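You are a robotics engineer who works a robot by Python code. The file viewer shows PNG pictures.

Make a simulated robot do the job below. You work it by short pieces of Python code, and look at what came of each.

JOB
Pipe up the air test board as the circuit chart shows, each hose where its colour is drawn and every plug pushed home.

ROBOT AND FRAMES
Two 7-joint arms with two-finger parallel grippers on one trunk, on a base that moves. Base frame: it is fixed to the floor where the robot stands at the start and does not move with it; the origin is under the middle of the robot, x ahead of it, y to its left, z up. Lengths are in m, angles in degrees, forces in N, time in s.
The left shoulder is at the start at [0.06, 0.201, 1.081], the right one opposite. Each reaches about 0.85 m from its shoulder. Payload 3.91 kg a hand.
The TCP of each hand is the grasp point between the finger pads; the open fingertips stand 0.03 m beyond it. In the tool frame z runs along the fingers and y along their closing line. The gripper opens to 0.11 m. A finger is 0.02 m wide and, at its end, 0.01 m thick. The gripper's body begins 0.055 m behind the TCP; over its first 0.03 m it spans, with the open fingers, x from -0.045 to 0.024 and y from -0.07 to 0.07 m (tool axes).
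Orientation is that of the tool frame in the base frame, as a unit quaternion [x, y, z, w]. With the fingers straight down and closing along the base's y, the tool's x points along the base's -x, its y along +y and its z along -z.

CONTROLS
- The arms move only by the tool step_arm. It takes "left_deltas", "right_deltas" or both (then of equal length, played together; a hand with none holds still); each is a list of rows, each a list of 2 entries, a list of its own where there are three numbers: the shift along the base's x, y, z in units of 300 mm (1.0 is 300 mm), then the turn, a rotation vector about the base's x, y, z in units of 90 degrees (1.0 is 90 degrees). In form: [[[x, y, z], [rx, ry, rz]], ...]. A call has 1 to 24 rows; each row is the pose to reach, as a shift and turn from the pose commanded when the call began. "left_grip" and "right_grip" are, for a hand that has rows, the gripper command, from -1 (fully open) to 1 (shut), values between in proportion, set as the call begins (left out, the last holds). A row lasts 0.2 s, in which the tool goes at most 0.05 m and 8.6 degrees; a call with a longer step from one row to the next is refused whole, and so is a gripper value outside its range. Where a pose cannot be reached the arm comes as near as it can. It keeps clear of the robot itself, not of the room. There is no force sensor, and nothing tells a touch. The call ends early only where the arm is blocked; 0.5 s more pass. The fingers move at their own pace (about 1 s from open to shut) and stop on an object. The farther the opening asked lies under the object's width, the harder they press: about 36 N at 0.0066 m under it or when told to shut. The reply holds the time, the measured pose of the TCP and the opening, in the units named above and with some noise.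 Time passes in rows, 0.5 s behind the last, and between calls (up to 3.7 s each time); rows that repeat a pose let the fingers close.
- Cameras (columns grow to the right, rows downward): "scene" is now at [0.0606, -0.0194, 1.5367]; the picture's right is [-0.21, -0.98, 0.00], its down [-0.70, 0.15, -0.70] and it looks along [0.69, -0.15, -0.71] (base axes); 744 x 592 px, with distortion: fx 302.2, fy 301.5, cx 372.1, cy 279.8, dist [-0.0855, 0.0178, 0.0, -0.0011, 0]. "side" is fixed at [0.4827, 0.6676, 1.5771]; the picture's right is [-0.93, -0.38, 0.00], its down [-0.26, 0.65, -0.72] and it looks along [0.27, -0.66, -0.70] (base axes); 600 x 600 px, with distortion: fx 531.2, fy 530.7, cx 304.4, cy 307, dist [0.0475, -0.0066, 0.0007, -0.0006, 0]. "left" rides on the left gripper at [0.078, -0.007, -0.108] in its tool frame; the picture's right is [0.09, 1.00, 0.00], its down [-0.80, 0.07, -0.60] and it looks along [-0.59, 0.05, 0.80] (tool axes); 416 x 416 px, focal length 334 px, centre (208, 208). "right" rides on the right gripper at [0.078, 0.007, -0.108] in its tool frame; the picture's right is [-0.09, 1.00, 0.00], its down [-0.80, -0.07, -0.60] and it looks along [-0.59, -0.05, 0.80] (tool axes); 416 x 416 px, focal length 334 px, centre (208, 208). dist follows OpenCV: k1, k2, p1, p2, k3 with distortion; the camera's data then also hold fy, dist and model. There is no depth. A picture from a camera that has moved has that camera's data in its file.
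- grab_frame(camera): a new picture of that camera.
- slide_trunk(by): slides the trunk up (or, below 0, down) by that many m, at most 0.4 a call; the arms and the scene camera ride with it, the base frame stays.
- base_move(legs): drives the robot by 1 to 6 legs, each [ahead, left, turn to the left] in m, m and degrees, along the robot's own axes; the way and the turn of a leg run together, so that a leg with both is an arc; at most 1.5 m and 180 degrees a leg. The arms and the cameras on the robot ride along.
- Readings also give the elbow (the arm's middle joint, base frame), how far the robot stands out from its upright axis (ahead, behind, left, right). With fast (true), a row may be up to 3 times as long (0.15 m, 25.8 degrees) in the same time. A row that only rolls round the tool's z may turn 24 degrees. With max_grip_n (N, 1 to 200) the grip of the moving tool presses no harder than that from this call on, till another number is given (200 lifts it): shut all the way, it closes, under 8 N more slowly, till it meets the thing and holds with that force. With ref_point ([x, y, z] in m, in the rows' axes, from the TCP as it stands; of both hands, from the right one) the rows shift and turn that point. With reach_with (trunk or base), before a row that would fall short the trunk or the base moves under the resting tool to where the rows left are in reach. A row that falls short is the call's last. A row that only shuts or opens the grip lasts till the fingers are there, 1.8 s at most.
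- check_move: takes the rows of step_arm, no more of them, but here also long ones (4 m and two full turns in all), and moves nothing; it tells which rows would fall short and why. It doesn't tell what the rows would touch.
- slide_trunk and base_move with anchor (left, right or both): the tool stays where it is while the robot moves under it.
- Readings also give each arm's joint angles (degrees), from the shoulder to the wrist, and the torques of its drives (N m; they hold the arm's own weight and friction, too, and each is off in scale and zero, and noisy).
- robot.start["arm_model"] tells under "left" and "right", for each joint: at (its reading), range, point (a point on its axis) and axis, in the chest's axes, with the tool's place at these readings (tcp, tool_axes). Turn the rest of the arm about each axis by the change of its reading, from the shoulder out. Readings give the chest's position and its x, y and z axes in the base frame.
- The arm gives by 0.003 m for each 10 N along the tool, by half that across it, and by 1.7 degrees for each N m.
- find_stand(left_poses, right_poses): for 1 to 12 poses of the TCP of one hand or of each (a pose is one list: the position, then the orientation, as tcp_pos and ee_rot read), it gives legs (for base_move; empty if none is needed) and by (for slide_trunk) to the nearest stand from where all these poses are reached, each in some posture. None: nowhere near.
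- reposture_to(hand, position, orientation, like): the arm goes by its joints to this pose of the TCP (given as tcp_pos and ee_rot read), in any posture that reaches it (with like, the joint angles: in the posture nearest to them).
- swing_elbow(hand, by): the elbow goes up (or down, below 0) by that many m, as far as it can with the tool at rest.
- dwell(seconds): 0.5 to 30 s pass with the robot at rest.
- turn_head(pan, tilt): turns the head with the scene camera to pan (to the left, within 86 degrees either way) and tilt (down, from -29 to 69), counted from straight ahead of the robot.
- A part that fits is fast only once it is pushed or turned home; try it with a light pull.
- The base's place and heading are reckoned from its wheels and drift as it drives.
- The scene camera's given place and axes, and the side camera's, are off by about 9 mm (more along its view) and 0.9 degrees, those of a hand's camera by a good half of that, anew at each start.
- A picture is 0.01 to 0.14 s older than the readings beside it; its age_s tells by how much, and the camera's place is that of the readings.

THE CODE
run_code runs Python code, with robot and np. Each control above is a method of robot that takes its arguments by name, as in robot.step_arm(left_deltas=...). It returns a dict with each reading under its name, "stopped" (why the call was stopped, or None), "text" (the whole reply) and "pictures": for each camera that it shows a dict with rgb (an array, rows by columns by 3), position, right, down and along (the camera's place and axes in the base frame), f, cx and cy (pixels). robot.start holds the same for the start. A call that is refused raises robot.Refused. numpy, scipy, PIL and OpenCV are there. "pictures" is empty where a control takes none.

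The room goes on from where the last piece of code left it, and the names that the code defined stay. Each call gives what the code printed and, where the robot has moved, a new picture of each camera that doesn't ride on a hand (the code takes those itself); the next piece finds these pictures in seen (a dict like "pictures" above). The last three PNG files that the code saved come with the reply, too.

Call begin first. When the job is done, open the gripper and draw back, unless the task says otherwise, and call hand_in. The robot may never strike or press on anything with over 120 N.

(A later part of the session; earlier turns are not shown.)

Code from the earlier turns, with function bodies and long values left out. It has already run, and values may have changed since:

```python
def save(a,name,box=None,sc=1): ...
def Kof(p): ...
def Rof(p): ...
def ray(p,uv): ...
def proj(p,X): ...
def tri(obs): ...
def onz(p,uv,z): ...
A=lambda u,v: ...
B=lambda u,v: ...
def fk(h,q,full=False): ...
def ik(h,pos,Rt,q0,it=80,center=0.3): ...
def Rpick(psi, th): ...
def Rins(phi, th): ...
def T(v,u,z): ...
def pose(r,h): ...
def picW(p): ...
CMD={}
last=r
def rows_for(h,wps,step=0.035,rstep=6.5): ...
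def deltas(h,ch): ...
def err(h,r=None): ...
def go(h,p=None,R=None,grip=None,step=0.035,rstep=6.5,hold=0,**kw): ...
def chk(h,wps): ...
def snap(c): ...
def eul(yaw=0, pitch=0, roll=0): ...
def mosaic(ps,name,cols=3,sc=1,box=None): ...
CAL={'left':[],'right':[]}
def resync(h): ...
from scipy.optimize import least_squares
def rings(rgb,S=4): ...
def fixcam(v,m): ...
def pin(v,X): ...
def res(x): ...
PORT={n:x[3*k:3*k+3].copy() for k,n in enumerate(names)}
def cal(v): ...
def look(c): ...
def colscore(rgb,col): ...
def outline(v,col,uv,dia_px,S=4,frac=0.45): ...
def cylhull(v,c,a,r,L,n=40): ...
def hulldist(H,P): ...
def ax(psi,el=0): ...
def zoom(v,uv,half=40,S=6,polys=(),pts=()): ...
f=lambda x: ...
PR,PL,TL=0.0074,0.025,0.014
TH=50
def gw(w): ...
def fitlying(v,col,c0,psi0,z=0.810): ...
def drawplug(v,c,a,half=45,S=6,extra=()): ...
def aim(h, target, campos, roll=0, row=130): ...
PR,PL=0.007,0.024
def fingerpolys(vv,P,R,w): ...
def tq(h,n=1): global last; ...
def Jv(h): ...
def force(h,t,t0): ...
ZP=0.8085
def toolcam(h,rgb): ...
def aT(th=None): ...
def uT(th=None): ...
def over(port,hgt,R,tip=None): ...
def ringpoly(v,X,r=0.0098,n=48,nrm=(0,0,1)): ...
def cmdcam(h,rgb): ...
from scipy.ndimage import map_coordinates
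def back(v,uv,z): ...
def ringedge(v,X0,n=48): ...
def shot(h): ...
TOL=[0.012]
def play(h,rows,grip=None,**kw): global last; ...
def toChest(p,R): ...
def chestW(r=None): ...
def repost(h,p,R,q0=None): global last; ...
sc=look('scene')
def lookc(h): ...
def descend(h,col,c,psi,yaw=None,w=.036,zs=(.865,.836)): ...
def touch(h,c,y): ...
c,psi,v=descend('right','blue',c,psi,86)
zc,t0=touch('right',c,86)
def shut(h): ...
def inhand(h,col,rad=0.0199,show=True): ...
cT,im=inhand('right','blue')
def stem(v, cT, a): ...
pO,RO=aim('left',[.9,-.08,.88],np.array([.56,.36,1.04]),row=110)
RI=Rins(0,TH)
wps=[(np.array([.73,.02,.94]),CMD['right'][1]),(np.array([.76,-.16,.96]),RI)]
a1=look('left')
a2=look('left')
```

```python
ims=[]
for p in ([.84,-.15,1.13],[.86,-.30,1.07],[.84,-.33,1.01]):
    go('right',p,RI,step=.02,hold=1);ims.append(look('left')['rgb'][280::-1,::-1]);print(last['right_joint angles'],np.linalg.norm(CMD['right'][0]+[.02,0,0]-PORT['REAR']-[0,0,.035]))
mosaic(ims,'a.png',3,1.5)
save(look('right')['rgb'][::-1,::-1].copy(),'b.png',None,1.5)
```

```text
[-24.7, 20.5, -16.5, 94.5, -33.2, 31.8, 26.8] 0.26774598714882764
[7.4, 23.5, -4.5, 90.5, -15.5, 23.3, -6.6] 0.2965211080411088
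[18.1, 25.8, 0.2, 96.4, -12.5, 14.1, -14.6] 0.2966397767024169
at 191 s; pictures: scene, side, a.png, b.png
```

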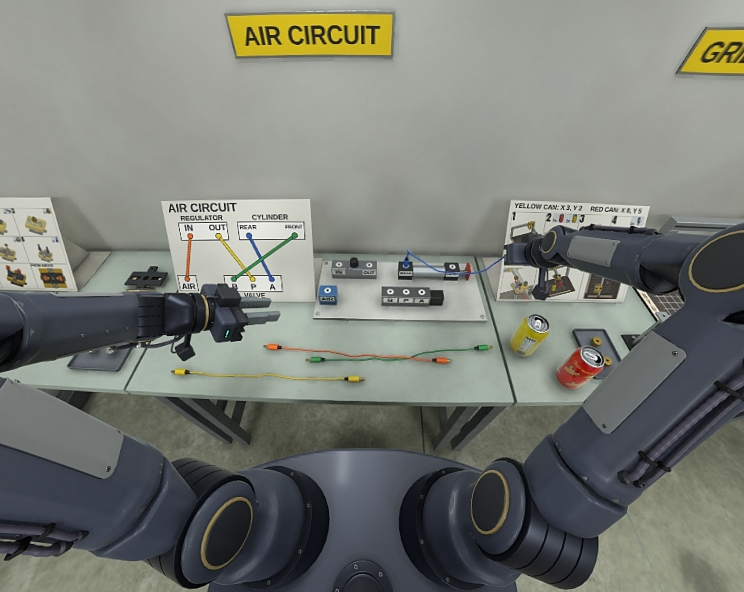

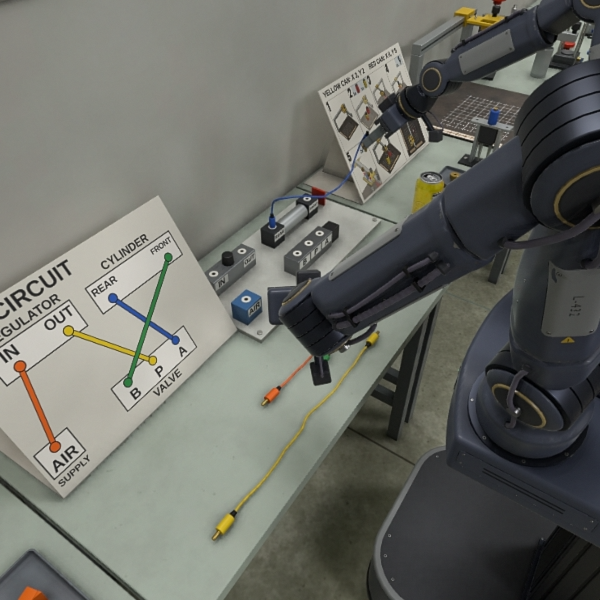

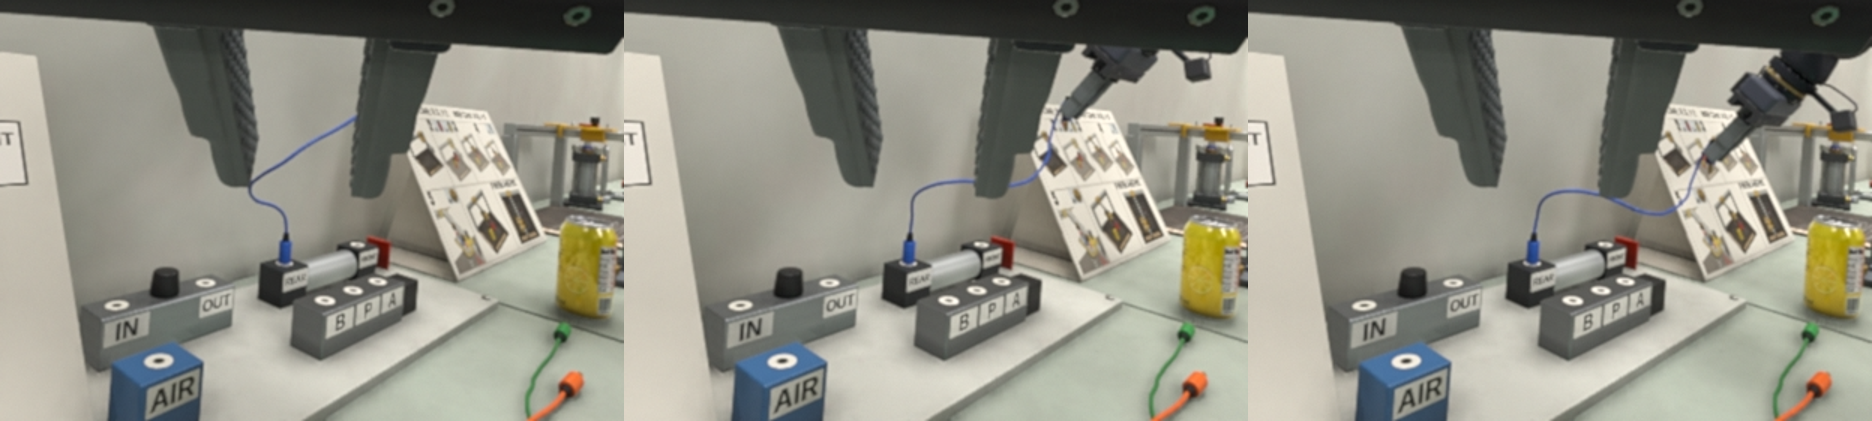

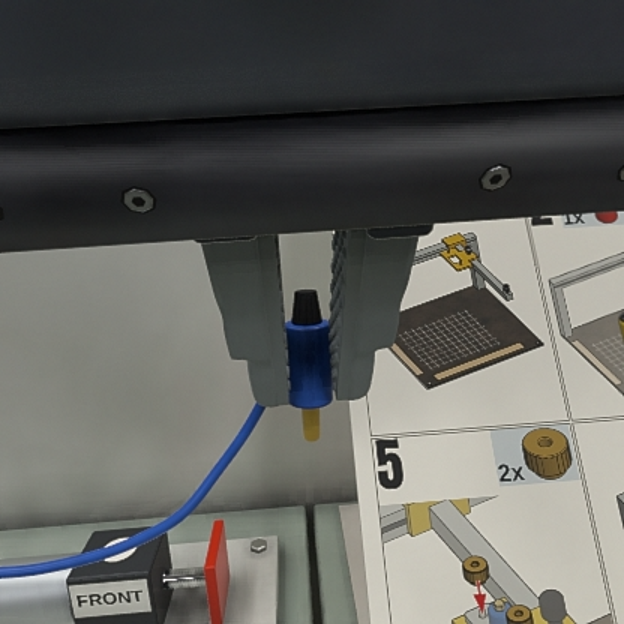

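```python
tipT=cT+aT()*.026+[0,.0009,0]
ims=[]
for p in ([.80,-.28,.97],[.78,-.19,.945],over('A',.035,RI)):
    go('right',p,RI,step=.015,hold=1);ims.append(look('left')['rgb'][280::-1,::-1]);print(last['right_joint angles'])
mosaic(ims,'a.png',3,1.5)
save(look('right')['rgb'][::-1,::-1].copy(),'b.png',None,1.5)
```

```text
[5.0, 25.8, -12.4, 109.9, -14.2, 0.9, -7.6]
[-22.7, 33.6, -31.8, 118.5, -2.7, -9.5, -2.8]
[-34.3, 46.3, -36.0, 107.1, 6.6, -4.4, 1.9]
at 196 s; pictures: scene, side, a.png, b.png
```

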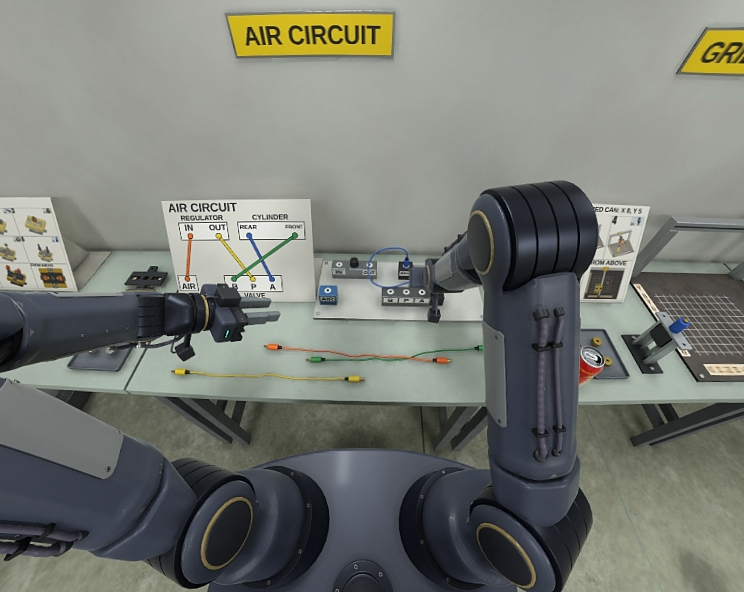

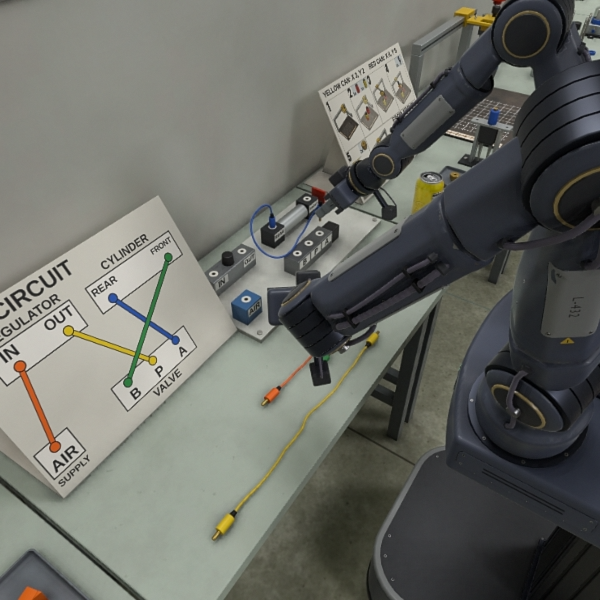

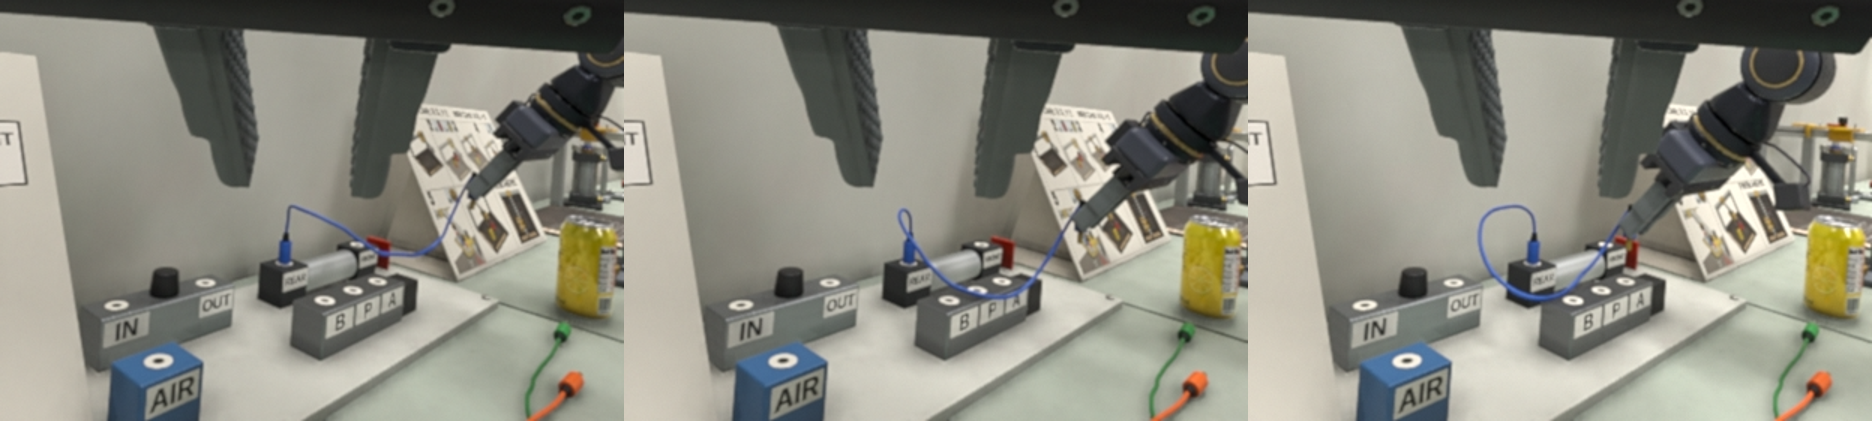

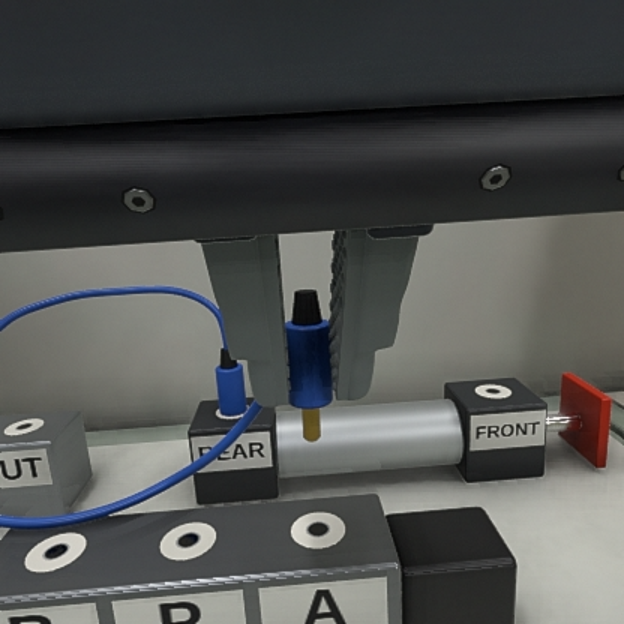

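```python
RR={'left':.00962,'right':.00950}
def align(h,port,R,hs=(.02,.014,.010)):
    offs=[];ims=[]
    for hg in hs:
        go(h,over(port,hg,R),R,step=.01,hold=1);v=lookc(h)
        X,rl,rd,n=ringedge(v,PORT[port]);Xs=v['position']+(X-v['position'])*RR[h]/rl
        print(hg,'plane',(X-PORT[port])*1000,'size',(Xs-PORT[port])*1000,n,'err',err(h)[0]*1000);offs+=[X-PORT[port],Xs-PORT[port]]
        P,_=CMD[h];cW=P+R@cT;aW=R@aT();tW=P+R@tipT
        ims.append(zoom(v,(210,130),60,5,[ringpoly(v,X),cylhull(v,cW,aW,PR,PL),cylhull(v,tW-aW*.007,aW,.003,TL)])[::-1,::-1])
    off=np.median(offs,0);off[2]=0;print('off',off*1000);mosaic(ims,'a.png',3)
    return off
off=align('right','A',RI)
save(look('left')['rgb'][280::-1,::-1].copy(),'b.png',None,2.5)
```

```text
0.02 plane [ 0.41   -0.5871  0.    ] size [ 0.3538 -0.5849  0.037 ] 48 err [0.6113 0.5798 0.4137]
0.014 plane [-1.3778 -0.7722  0.    ] size [ 0.0392 -0.8286 -0.8874] 48 err [0.3768 0.7379 1.1137]
0.01 plane [-1.4748 -0.0013  0.    ] size [ 0.8776 -0.083  -1.4111] 48 err [-0.6458  0.2335  0.1137]
off [ 0.1965 -0.586   0.    ]
at 198 s; pictures: scene, side, a.png, b.png
```

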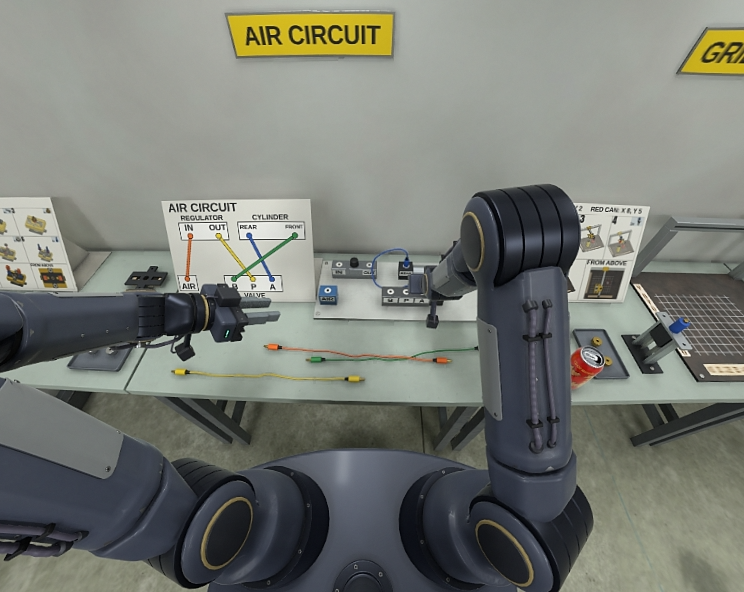

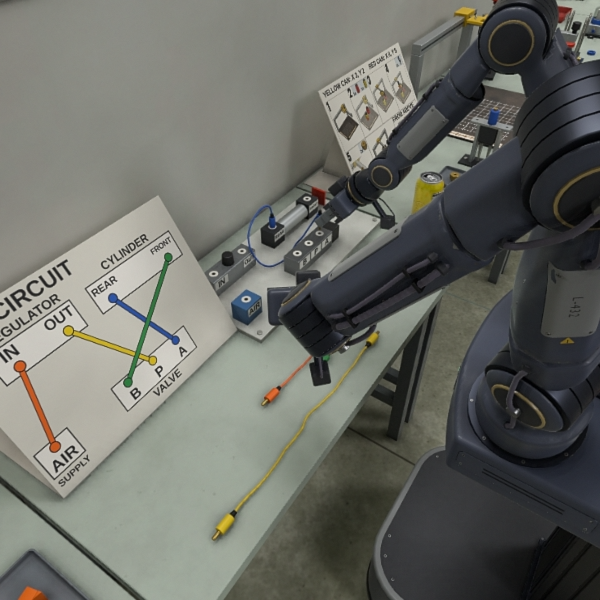

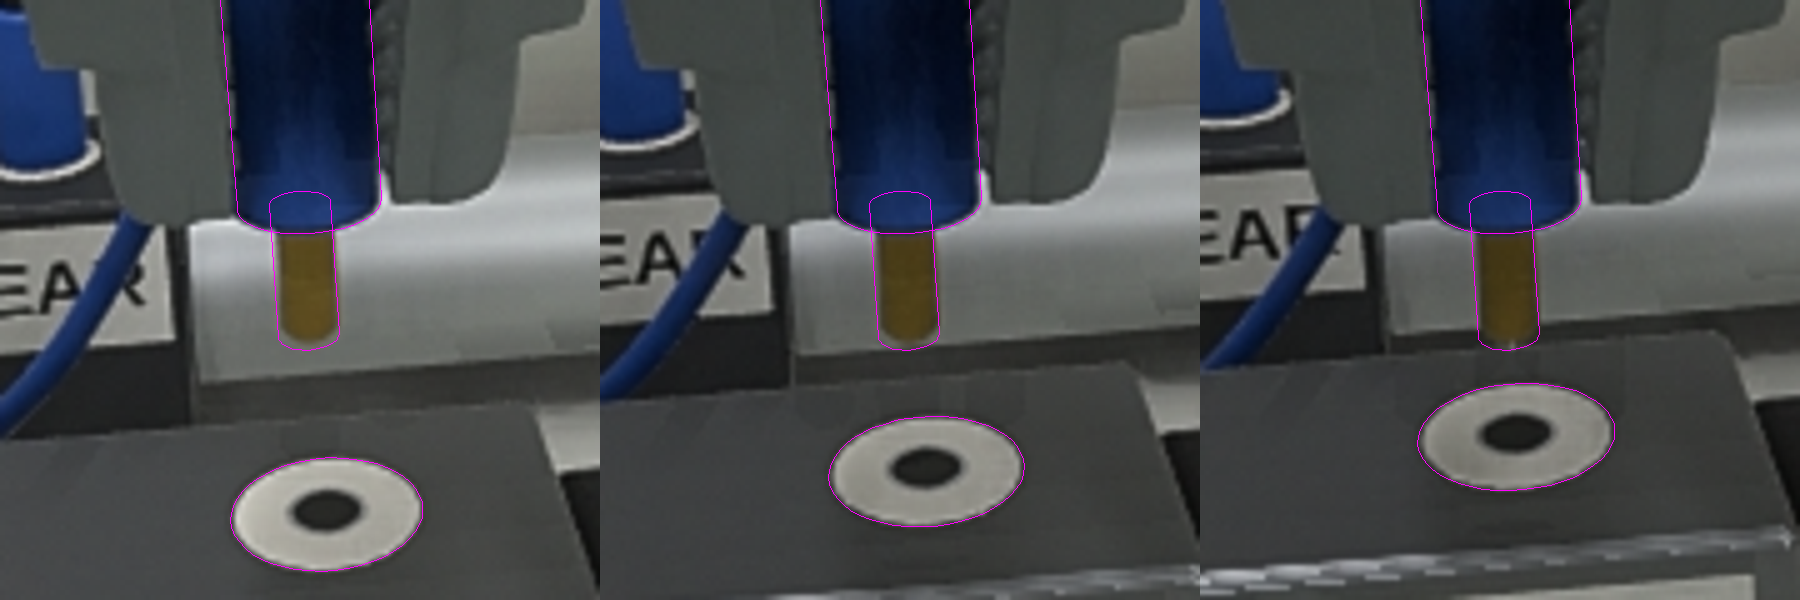

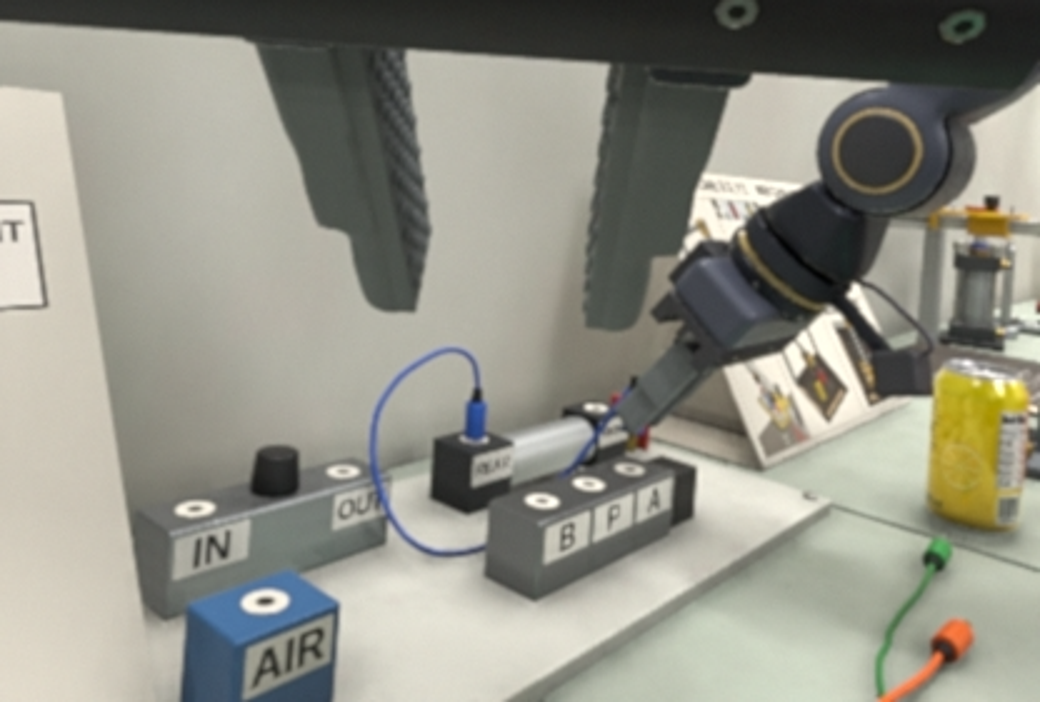

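```python
def shot(h): return zoom(look(h),(210,150),60,3)[::-1,::-1]
def insert(h,port,R,off,Fmax=20):
    off=off.copy();TOL[0]=.02
    go(h,over(port,.005,R)+off,R,hold=1);go(h,over(port,.003,R)+off,R,hold=1);t0=tq(h,3);ims=[shot(h)];F=np.zeros(3)
    for hg in list(np.arange(0,-.0061,-.002))+list(np.arange(-.008,-.031,-.002)):
        if np.linalg.norm(F[:2])>.8: off[:2]+=np.clip(F[:2]*0.00016,-.0006,.0006)
        go(h,over(port,hg,R)+off,R,hold=1);F=force(h,tq(h,2),t0);e=err(h)[0]
        print(round(hg*1000,1),'off',(off[:2]*1000).round(1),'depth',round(-(hg+e[2])*1000,1),'F',F.round(1));ims.append(shot(h))
        if F[2]>Fmax or (F[2]>8 and hg+e[2]>-.003): break
    mosaic(ims[-15:],'a.png',5)
    return off,t0,hg,hg+e[2],e
off2,t0,hg,dep,e=insert('right','A',RI,off)
```

```text
0.0 off [ 0.2 -0.6] depth -0.1 F [ 0.4  0.  -0.4]
-2.0 off [ 0.2 -0.6] depth 1.8 F [ 0.3 -0.  -0. ]
-4.0 off [ 0.2 -0.6] depth 3.8 F [ 0.3 -0.1  0.9]
-6.0 off [ 0.2 -0.6] depth 5.4 F [ 1.  -0.4  2.3]
-8.0 off [ 0.4 -0.7] depth 6.2 F [1.  0.6 2.4]
-10.0 off [ 0.5 -0.6] depth 8.4 F [-2.   0.8  4.8]
-12.0 off [ 0.2 -0.4] depth 10.4 F [ 1.  -0.8  5.3]
-14.0 off [ 0.4 -0.5] depth 9.6 F [-0.1 -1.2  8.7]
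-16.0 off [ 0.3 -0.7] depth 11.8 F [-2.7  0.3  9.3]
-18.0 off [-0.1 -0.7] depth 13.7 F [-0.7  0.8  9.3]
-20.0 off [-0.2 -0.6] depth 15.3 F [-1.2  0.6 10.8]
-22.0 off [-0.4 -0.5] depth 15.5 F [-0.6 -0.9 14.6]
-24.0 off [-0.5 -0.6] depth 15.6 F [-0.7  0.3 18.8]
-26.0 off [-0.5 -0.6] depth 15.8 F [-2.1 -1.2 23.9]
at 215 s; pictures: scene, side, a.png
```

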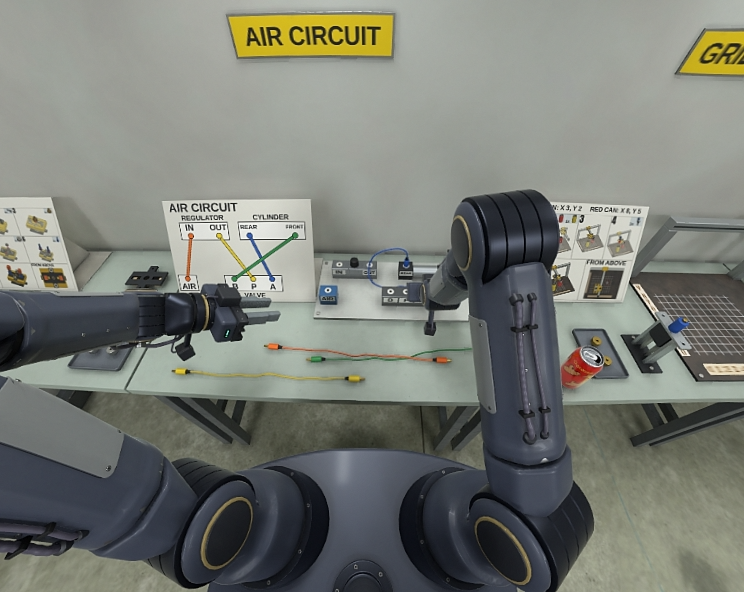

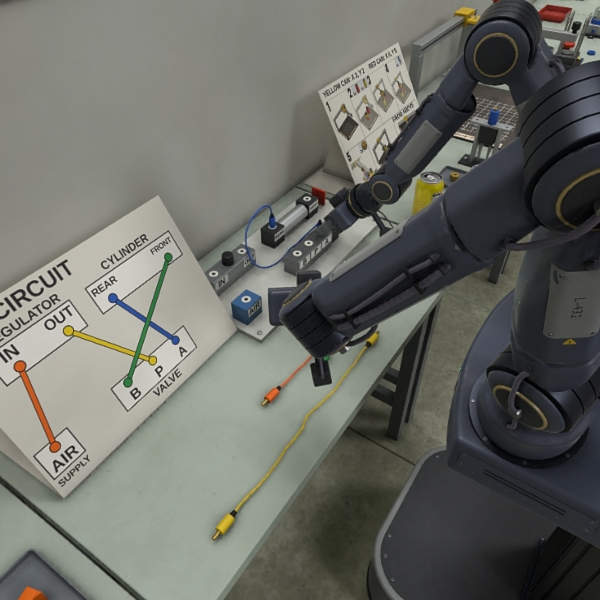

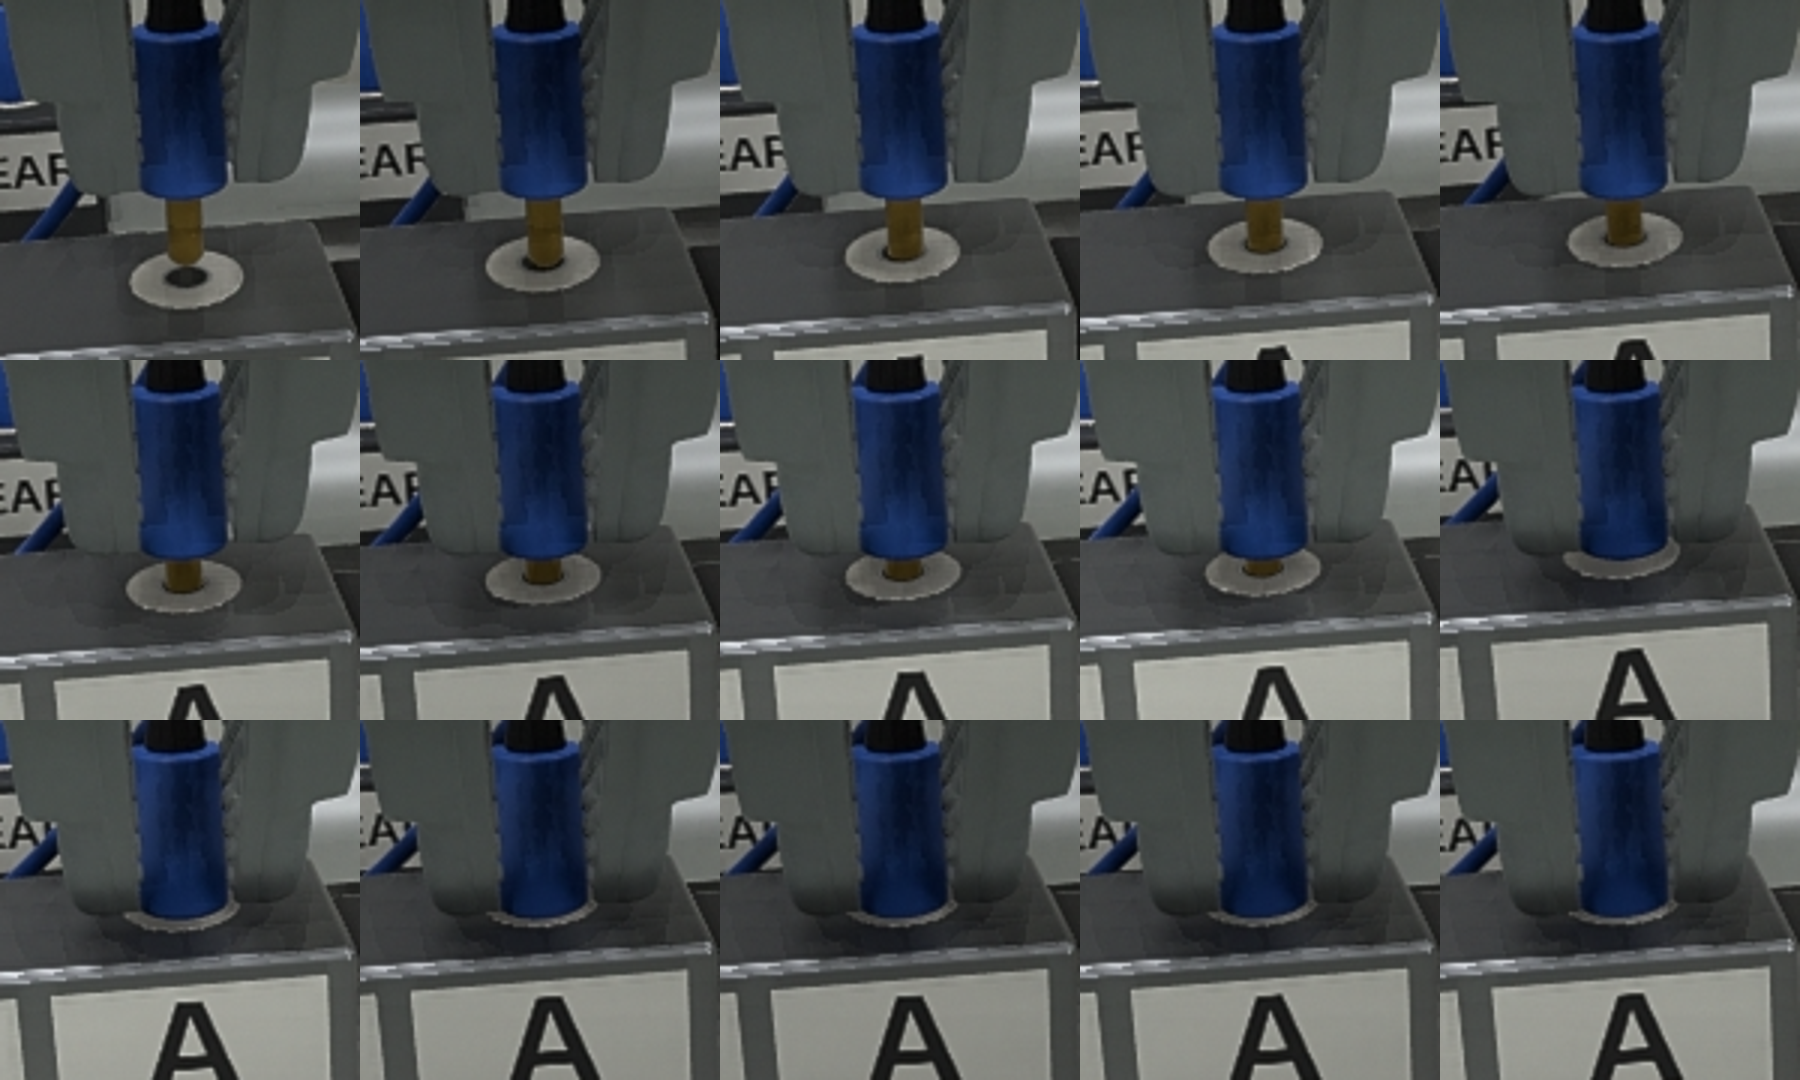

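```python
def release(h,port,R,off,t0,dep,w=.028):
    ims=[]
    for hg in (dep-.003,dep+.001,dep+.0025,dep+.004):
        go(h,over(port,hg,R)+off,R,hold=1);F=force(h,tq(h,2),t0);print('pull',round(hg*1000,1),'depth',round(-(hg+err(h)[0][2])*1000,1),F.round(1))
        if F[2]<-2.5: break
    ims.append(shot(h))
    go(h,over(port,dep-.004,R)+off,R,hold=1);go(h,over(port,dep,R)+off,R,hold=1)
    go(h,grip=gw(w),hold=4);print(last[h+'_grip_width'],force(h,tq(h,2),t0).round(1));ims.append(shot(h));TOL[0]=.012
    b=R[:,2].copy();b[2]=0;b/=np.linalg.norm(b)
    go(h,CMD[h][0]-b*.03+[0,0,.008],step=.01,hold=1);v=look(h);ims.append(zoom(v,pin(v,PORT[port]+[0,0,.01]),45,4)[::-1,::-1])
    go(h,CMD[h][0]-b*.06+[0,0,.05],step=.02,hold=1);v=look(h)
    mosaic(ims,'a.png',3);save(v['rgb'][280::-1,::-1].copy(),'b.png',None,2)
release('right','A',RI,(off+off2)/2,t0,dep)
go('right',[.70,-.20,1.08],eul(0,15));print(last['right_joint angles'])
```

```text
pull -18.8 depth 15.6 [-1.9  0.3 11.1]
pull -14.8 depth 15.3 [2.2 1.6 0.9]
pull -13.3 depth 15.2 [ 2.1  2.1 -1.6]
pull -11.8 depth 13.2 [ 1.4  2.1 -7.6]
0.028 [ 1.8  0.2 -1.7]
[-61.5, 18.2, -67.6, 106.7, -2.2, 49.6, -4.3]
at 226 s; pictures: scene, side, a.png, b.png
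```

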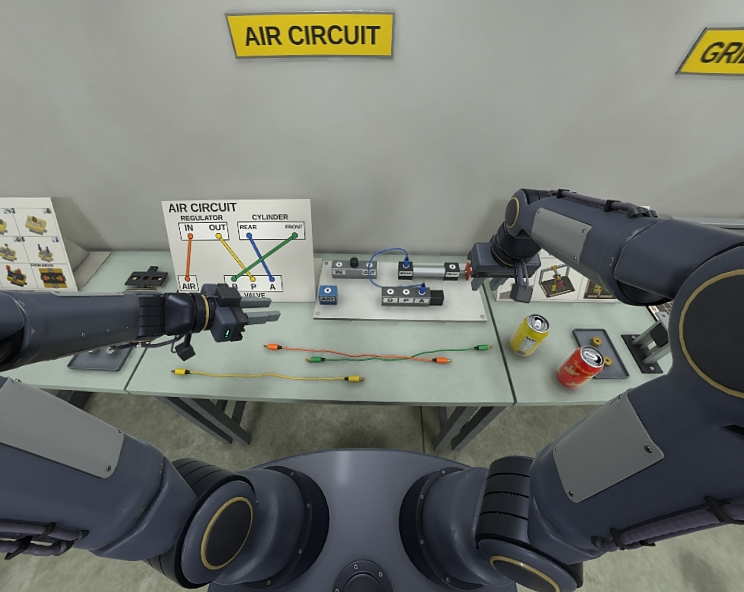

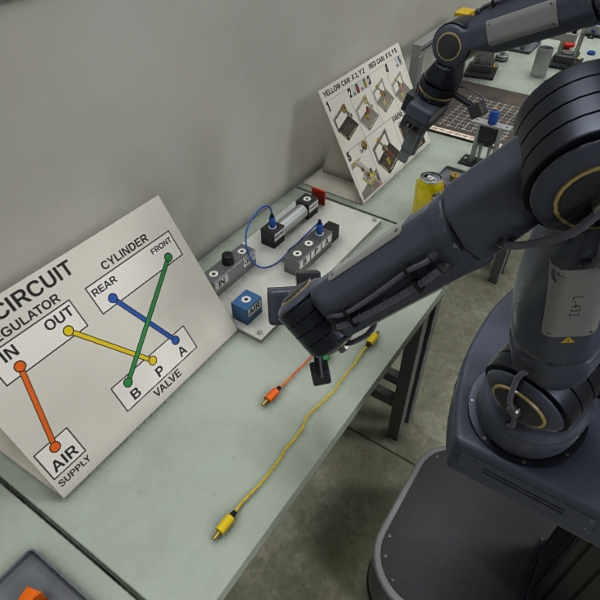

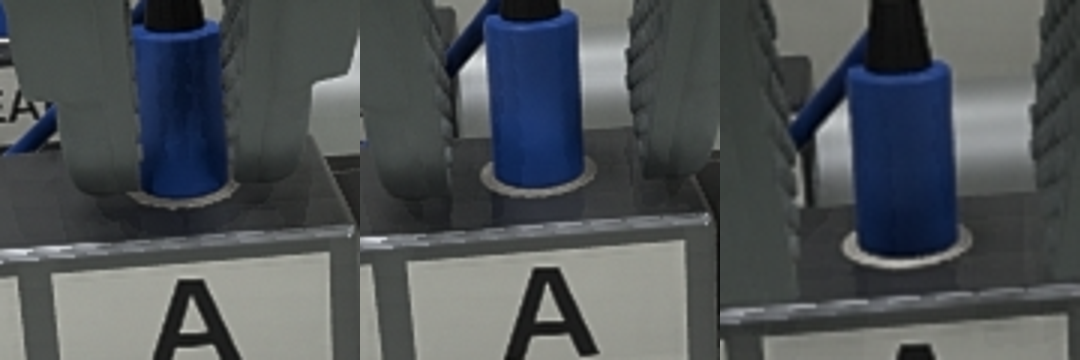

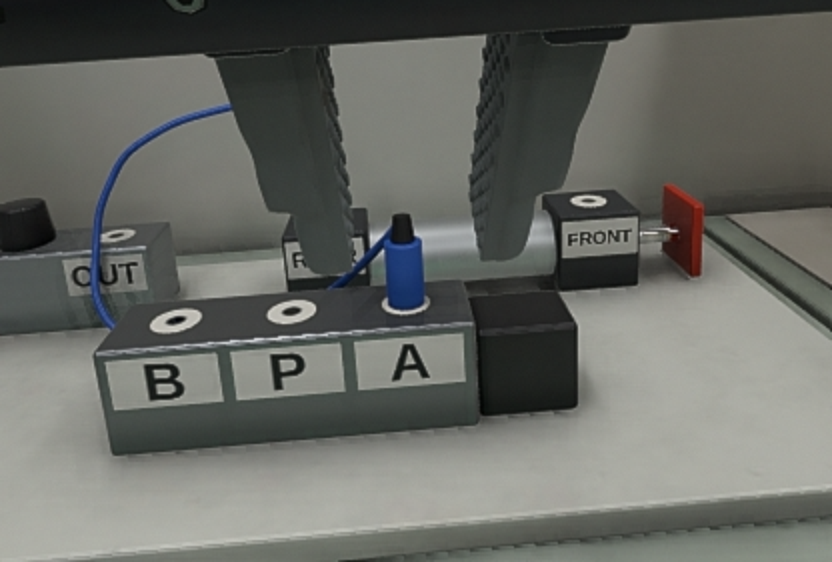

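```python
sc0=sc
def coarse(uv):
    return onz(sc0,np.array(uv)+[3.5,5.8],ZP)
repost('right',[.62,-.36,1.14],eul(0,0))
c=coarse((441.5,360.3));print(c,coarse((299.5,327.3)))
R=Rpick(-90,TH)
wps=[(np.array([.66,.10,1.02]),eul(-50,35)),(np.r_[c[:2]+[0,.02],.91],R)];print(chk('left',wps))
for w in wps: go('left',*w,grip=gw(.04))
print(last['left_joint angles'])
v=lookc('left');save(v['rgb'],'b.png',None,2)
c,psi,rr=fitlying(v,'orange',c,-90,z=ZP);print(c,psi,rr);mosaic([drawplug(v,c,ax(psi))],'a.png',1)
```

```text
right like [  8.   2. -10.  93. -19.  80. -15.] 0.0 got [-1.5, 1.4, -19.3, 92.6, -18.8, 80.3, -15.8] None (array([ 0.0006, -0.0009, -0.0001]), array([0.1031, 0.1251, 0.0922]))
[ 0.6638 -0.1504  0.8085] [0.7651 0.2313 0.8085]
every row is in reach
[-49.2, 61.8, -27.6, 101.9, 95.2, 46.8, 42.5]
[ 0.6636 -0.1523  0.8085] -93.25154730611308 0.007206242825793063
at 236 s; pictures: scene, side, b.png, a.png
```

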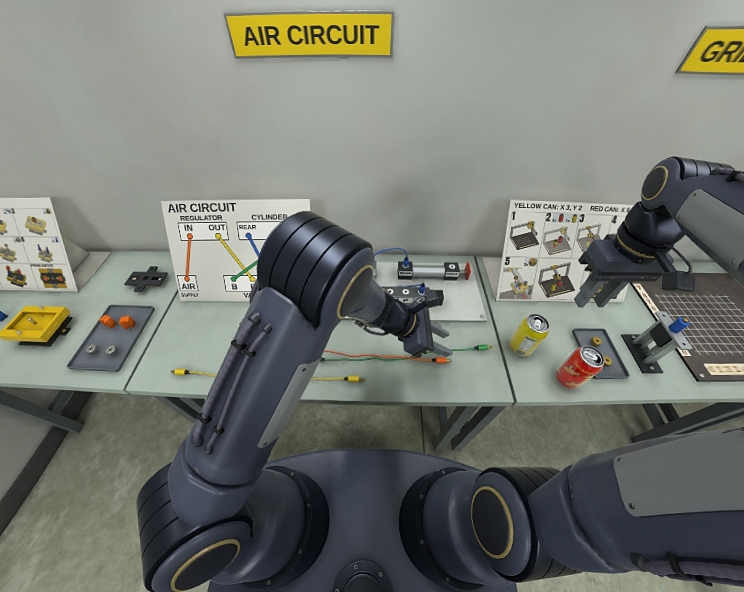

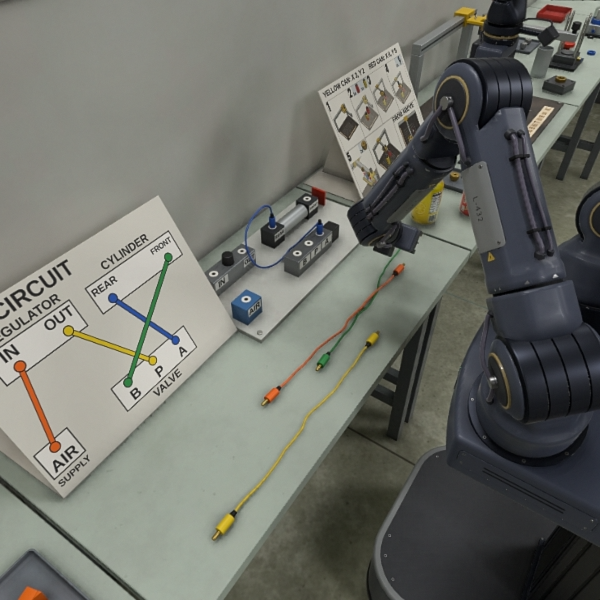

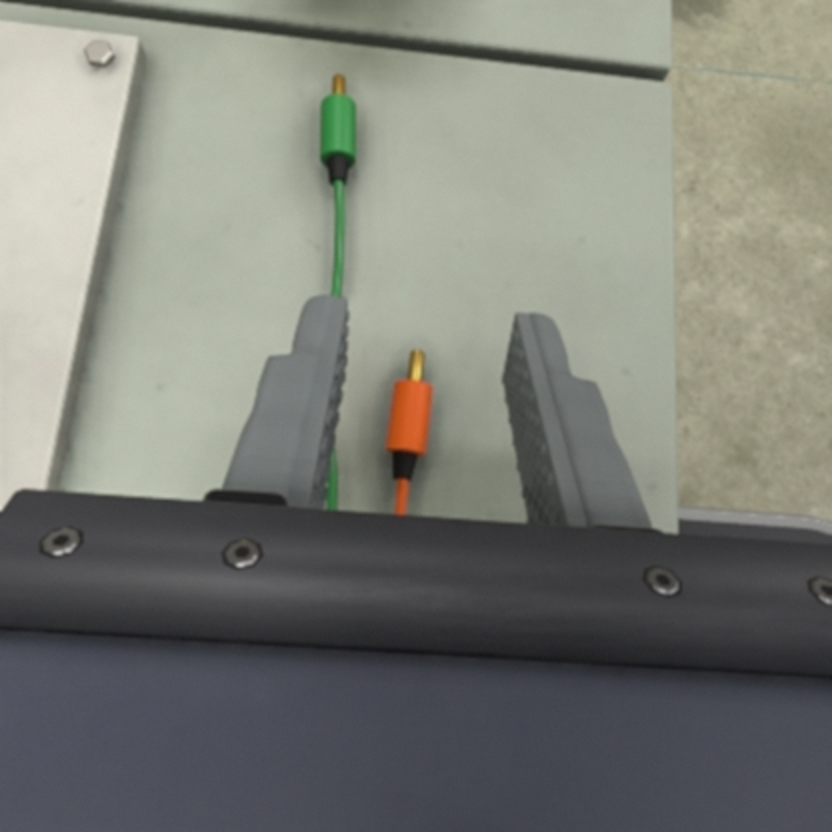

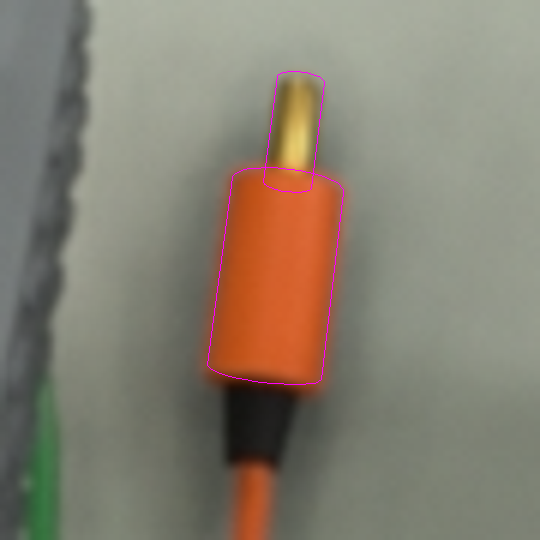

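```python
c,psi,v=descend('left','orange',c,psi,w=.024,zs=(.865,.845,.836))
save(v['rgb'],'b.png',(100,60,330,260),4)
```

```text
0.865 [ 0.6641 -0.1516  0.8085] -93.5 0.0072 [ 0.0002 -0.      0.0014]
0.845 [ 0.6639 -0.1529  0.8085] -93.3 0.0073 [-0.      0.0006  0.0005]
0.836 [ 0.6638 -0.1528  0.8085] -93.9 0.0073 [-0.0005  0.     -0.0004]
at 239 s; pictures: scene, side, b.png
```

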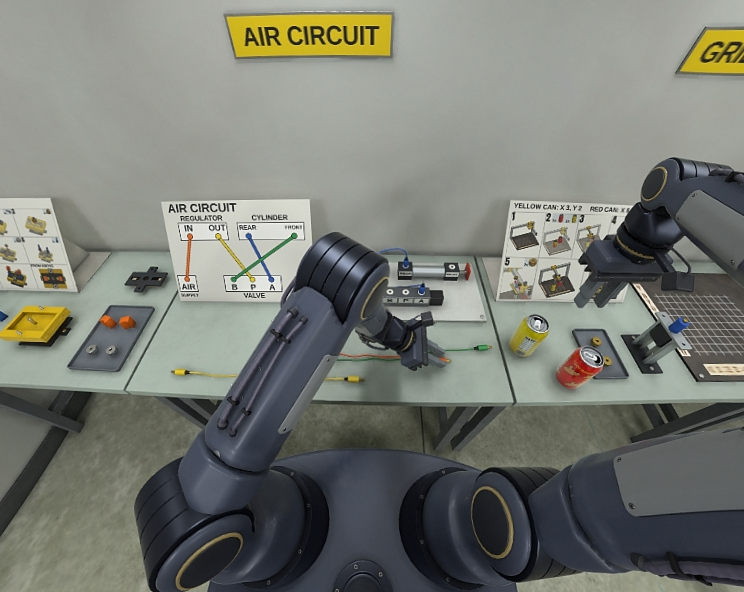

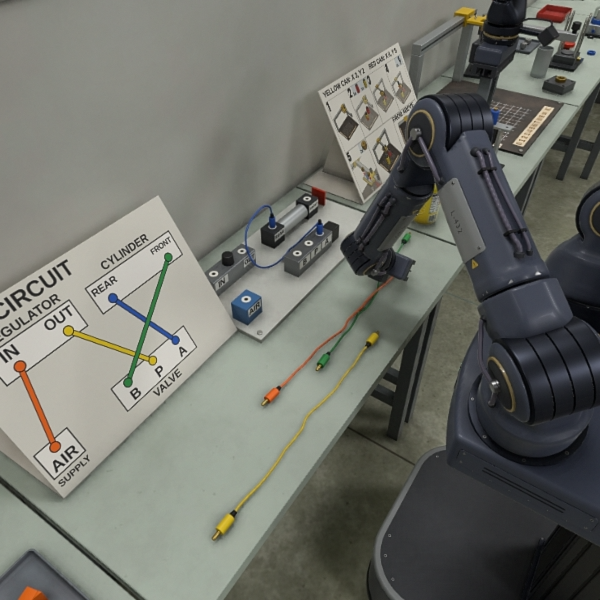

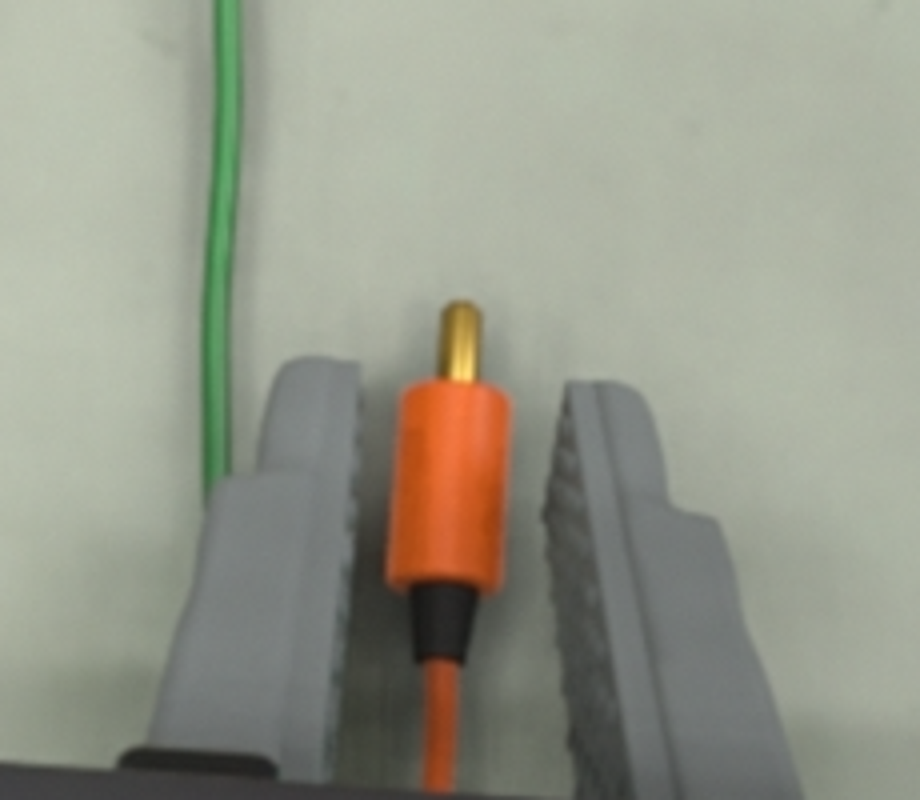

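```python
zc,t0=touch('left',c-.0005*ax(psi),psi)
shut('left')
go('left',CMD['left'][0]+[0,.005,.04],step=.01,hold=1)
cT,im=inhand('left','orange');mosaic([im],'a.png',1)
sy=stem(toolcam('left',look('left')['rgb']),cT,aT());print(sy*1000)
vv=cal(CAL['left'][0])
print('chart right edge: bottom',back(vv,np.array([(366,139)])/1.2,.802))
print(tri([(sd_:=look('side'),(161,196)),(sc0,(310.5+3.5,199.5+5.8))]))
```

```text
0.831 [-0.1738  0.1021  0.0356]
0.83 [-0.0174  0.038   0.265 ]
0.829 [-0.0788  0.039   0.3057]
0.828 [ 0.2696 -0.529  -0.4506]
0.827 [ 0.1458 -0.2253  0.1116]
0.826 [-0.4116  0.4419  3.1342]
contact 0.8269794392641876
width 0.0136
in hand shift mm [2.0734 0.3144]
[-0.2 -0.1 -0.2 -0.3]
chart right edge: bottom [[0.8568 0.1985 0.802 ]]
(array([1.0158, 0.1972, 1.0549]), [0.0034, 0.0034])
at 252 s; pictures: scene, side, a.png
```

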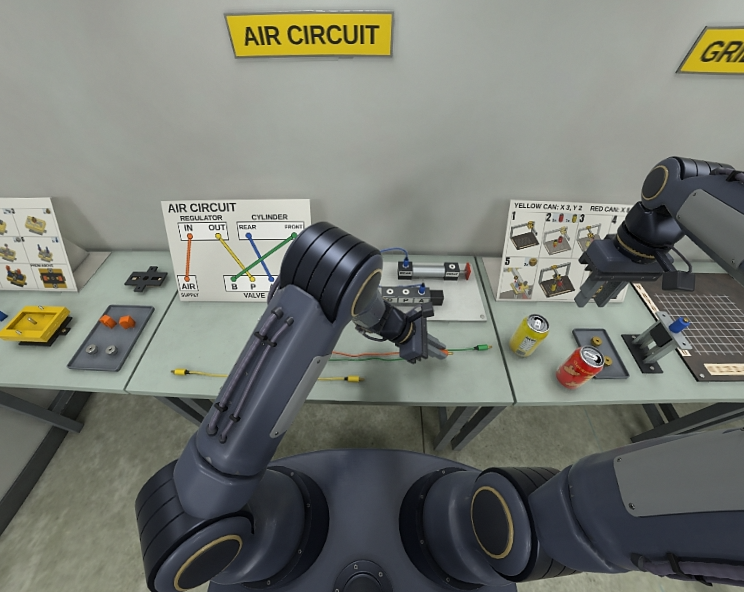

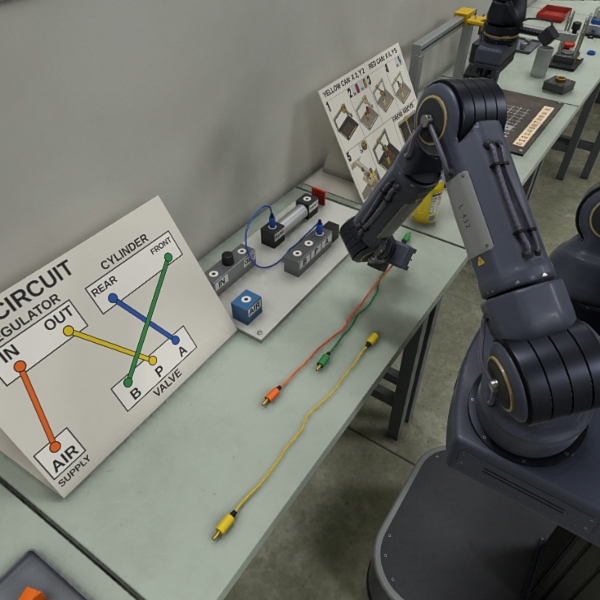

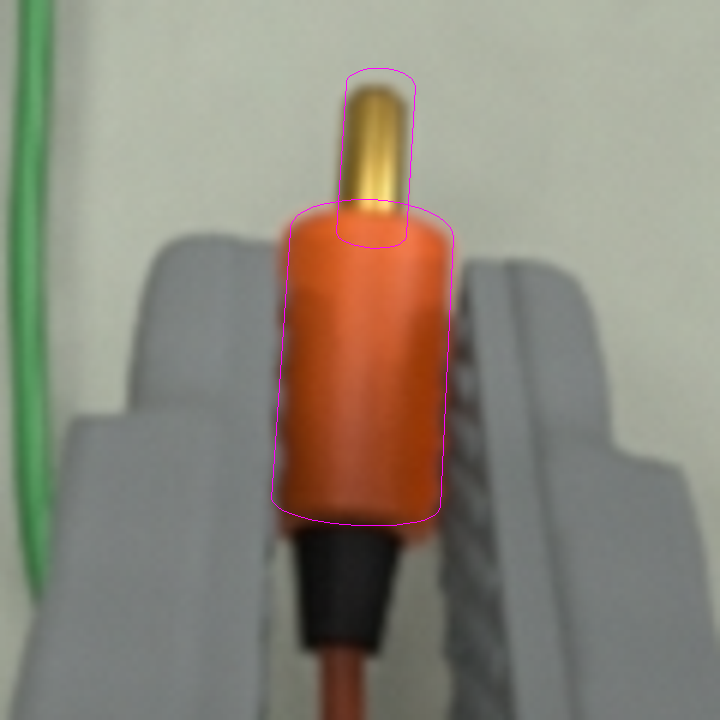

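```python
cT=(0.0195+.0008)*aT()-.0199*uT();tipT=cT+aT()*.026+[0,.0001,0]
RI=Rins(15,TH)
wps=[(np.array([.71,-.08,.92]),CMD['left'][1]),(np.array([.80,.03,.96]),RI),(over('IN',.05,RI),RI),(over('IN',-.025,RI),RI)]
print(chk('left',wps))
go('left',*wps[0],step=.02);go('left',*wps[1],step=.02,hold=1);print(last['left_joint angles'])
pO,RO=aim('right',[.88,.15,.87],np.array([.62,-.34,1.06]),row=110);print(pO);go('right',pO,RO,grip=-1)
save(look('right')['rgb'][280::-1,::-1].copy(),'b.png',None,2.5)
```

```text
every row is in reach
[-74.3, 73.7, -63.5, 96.8, 32.7, 21.1, 27.2]
[ 0.6886 -0.2236  1.0512]
at 261 s; pictures: scene, side, b.png
```

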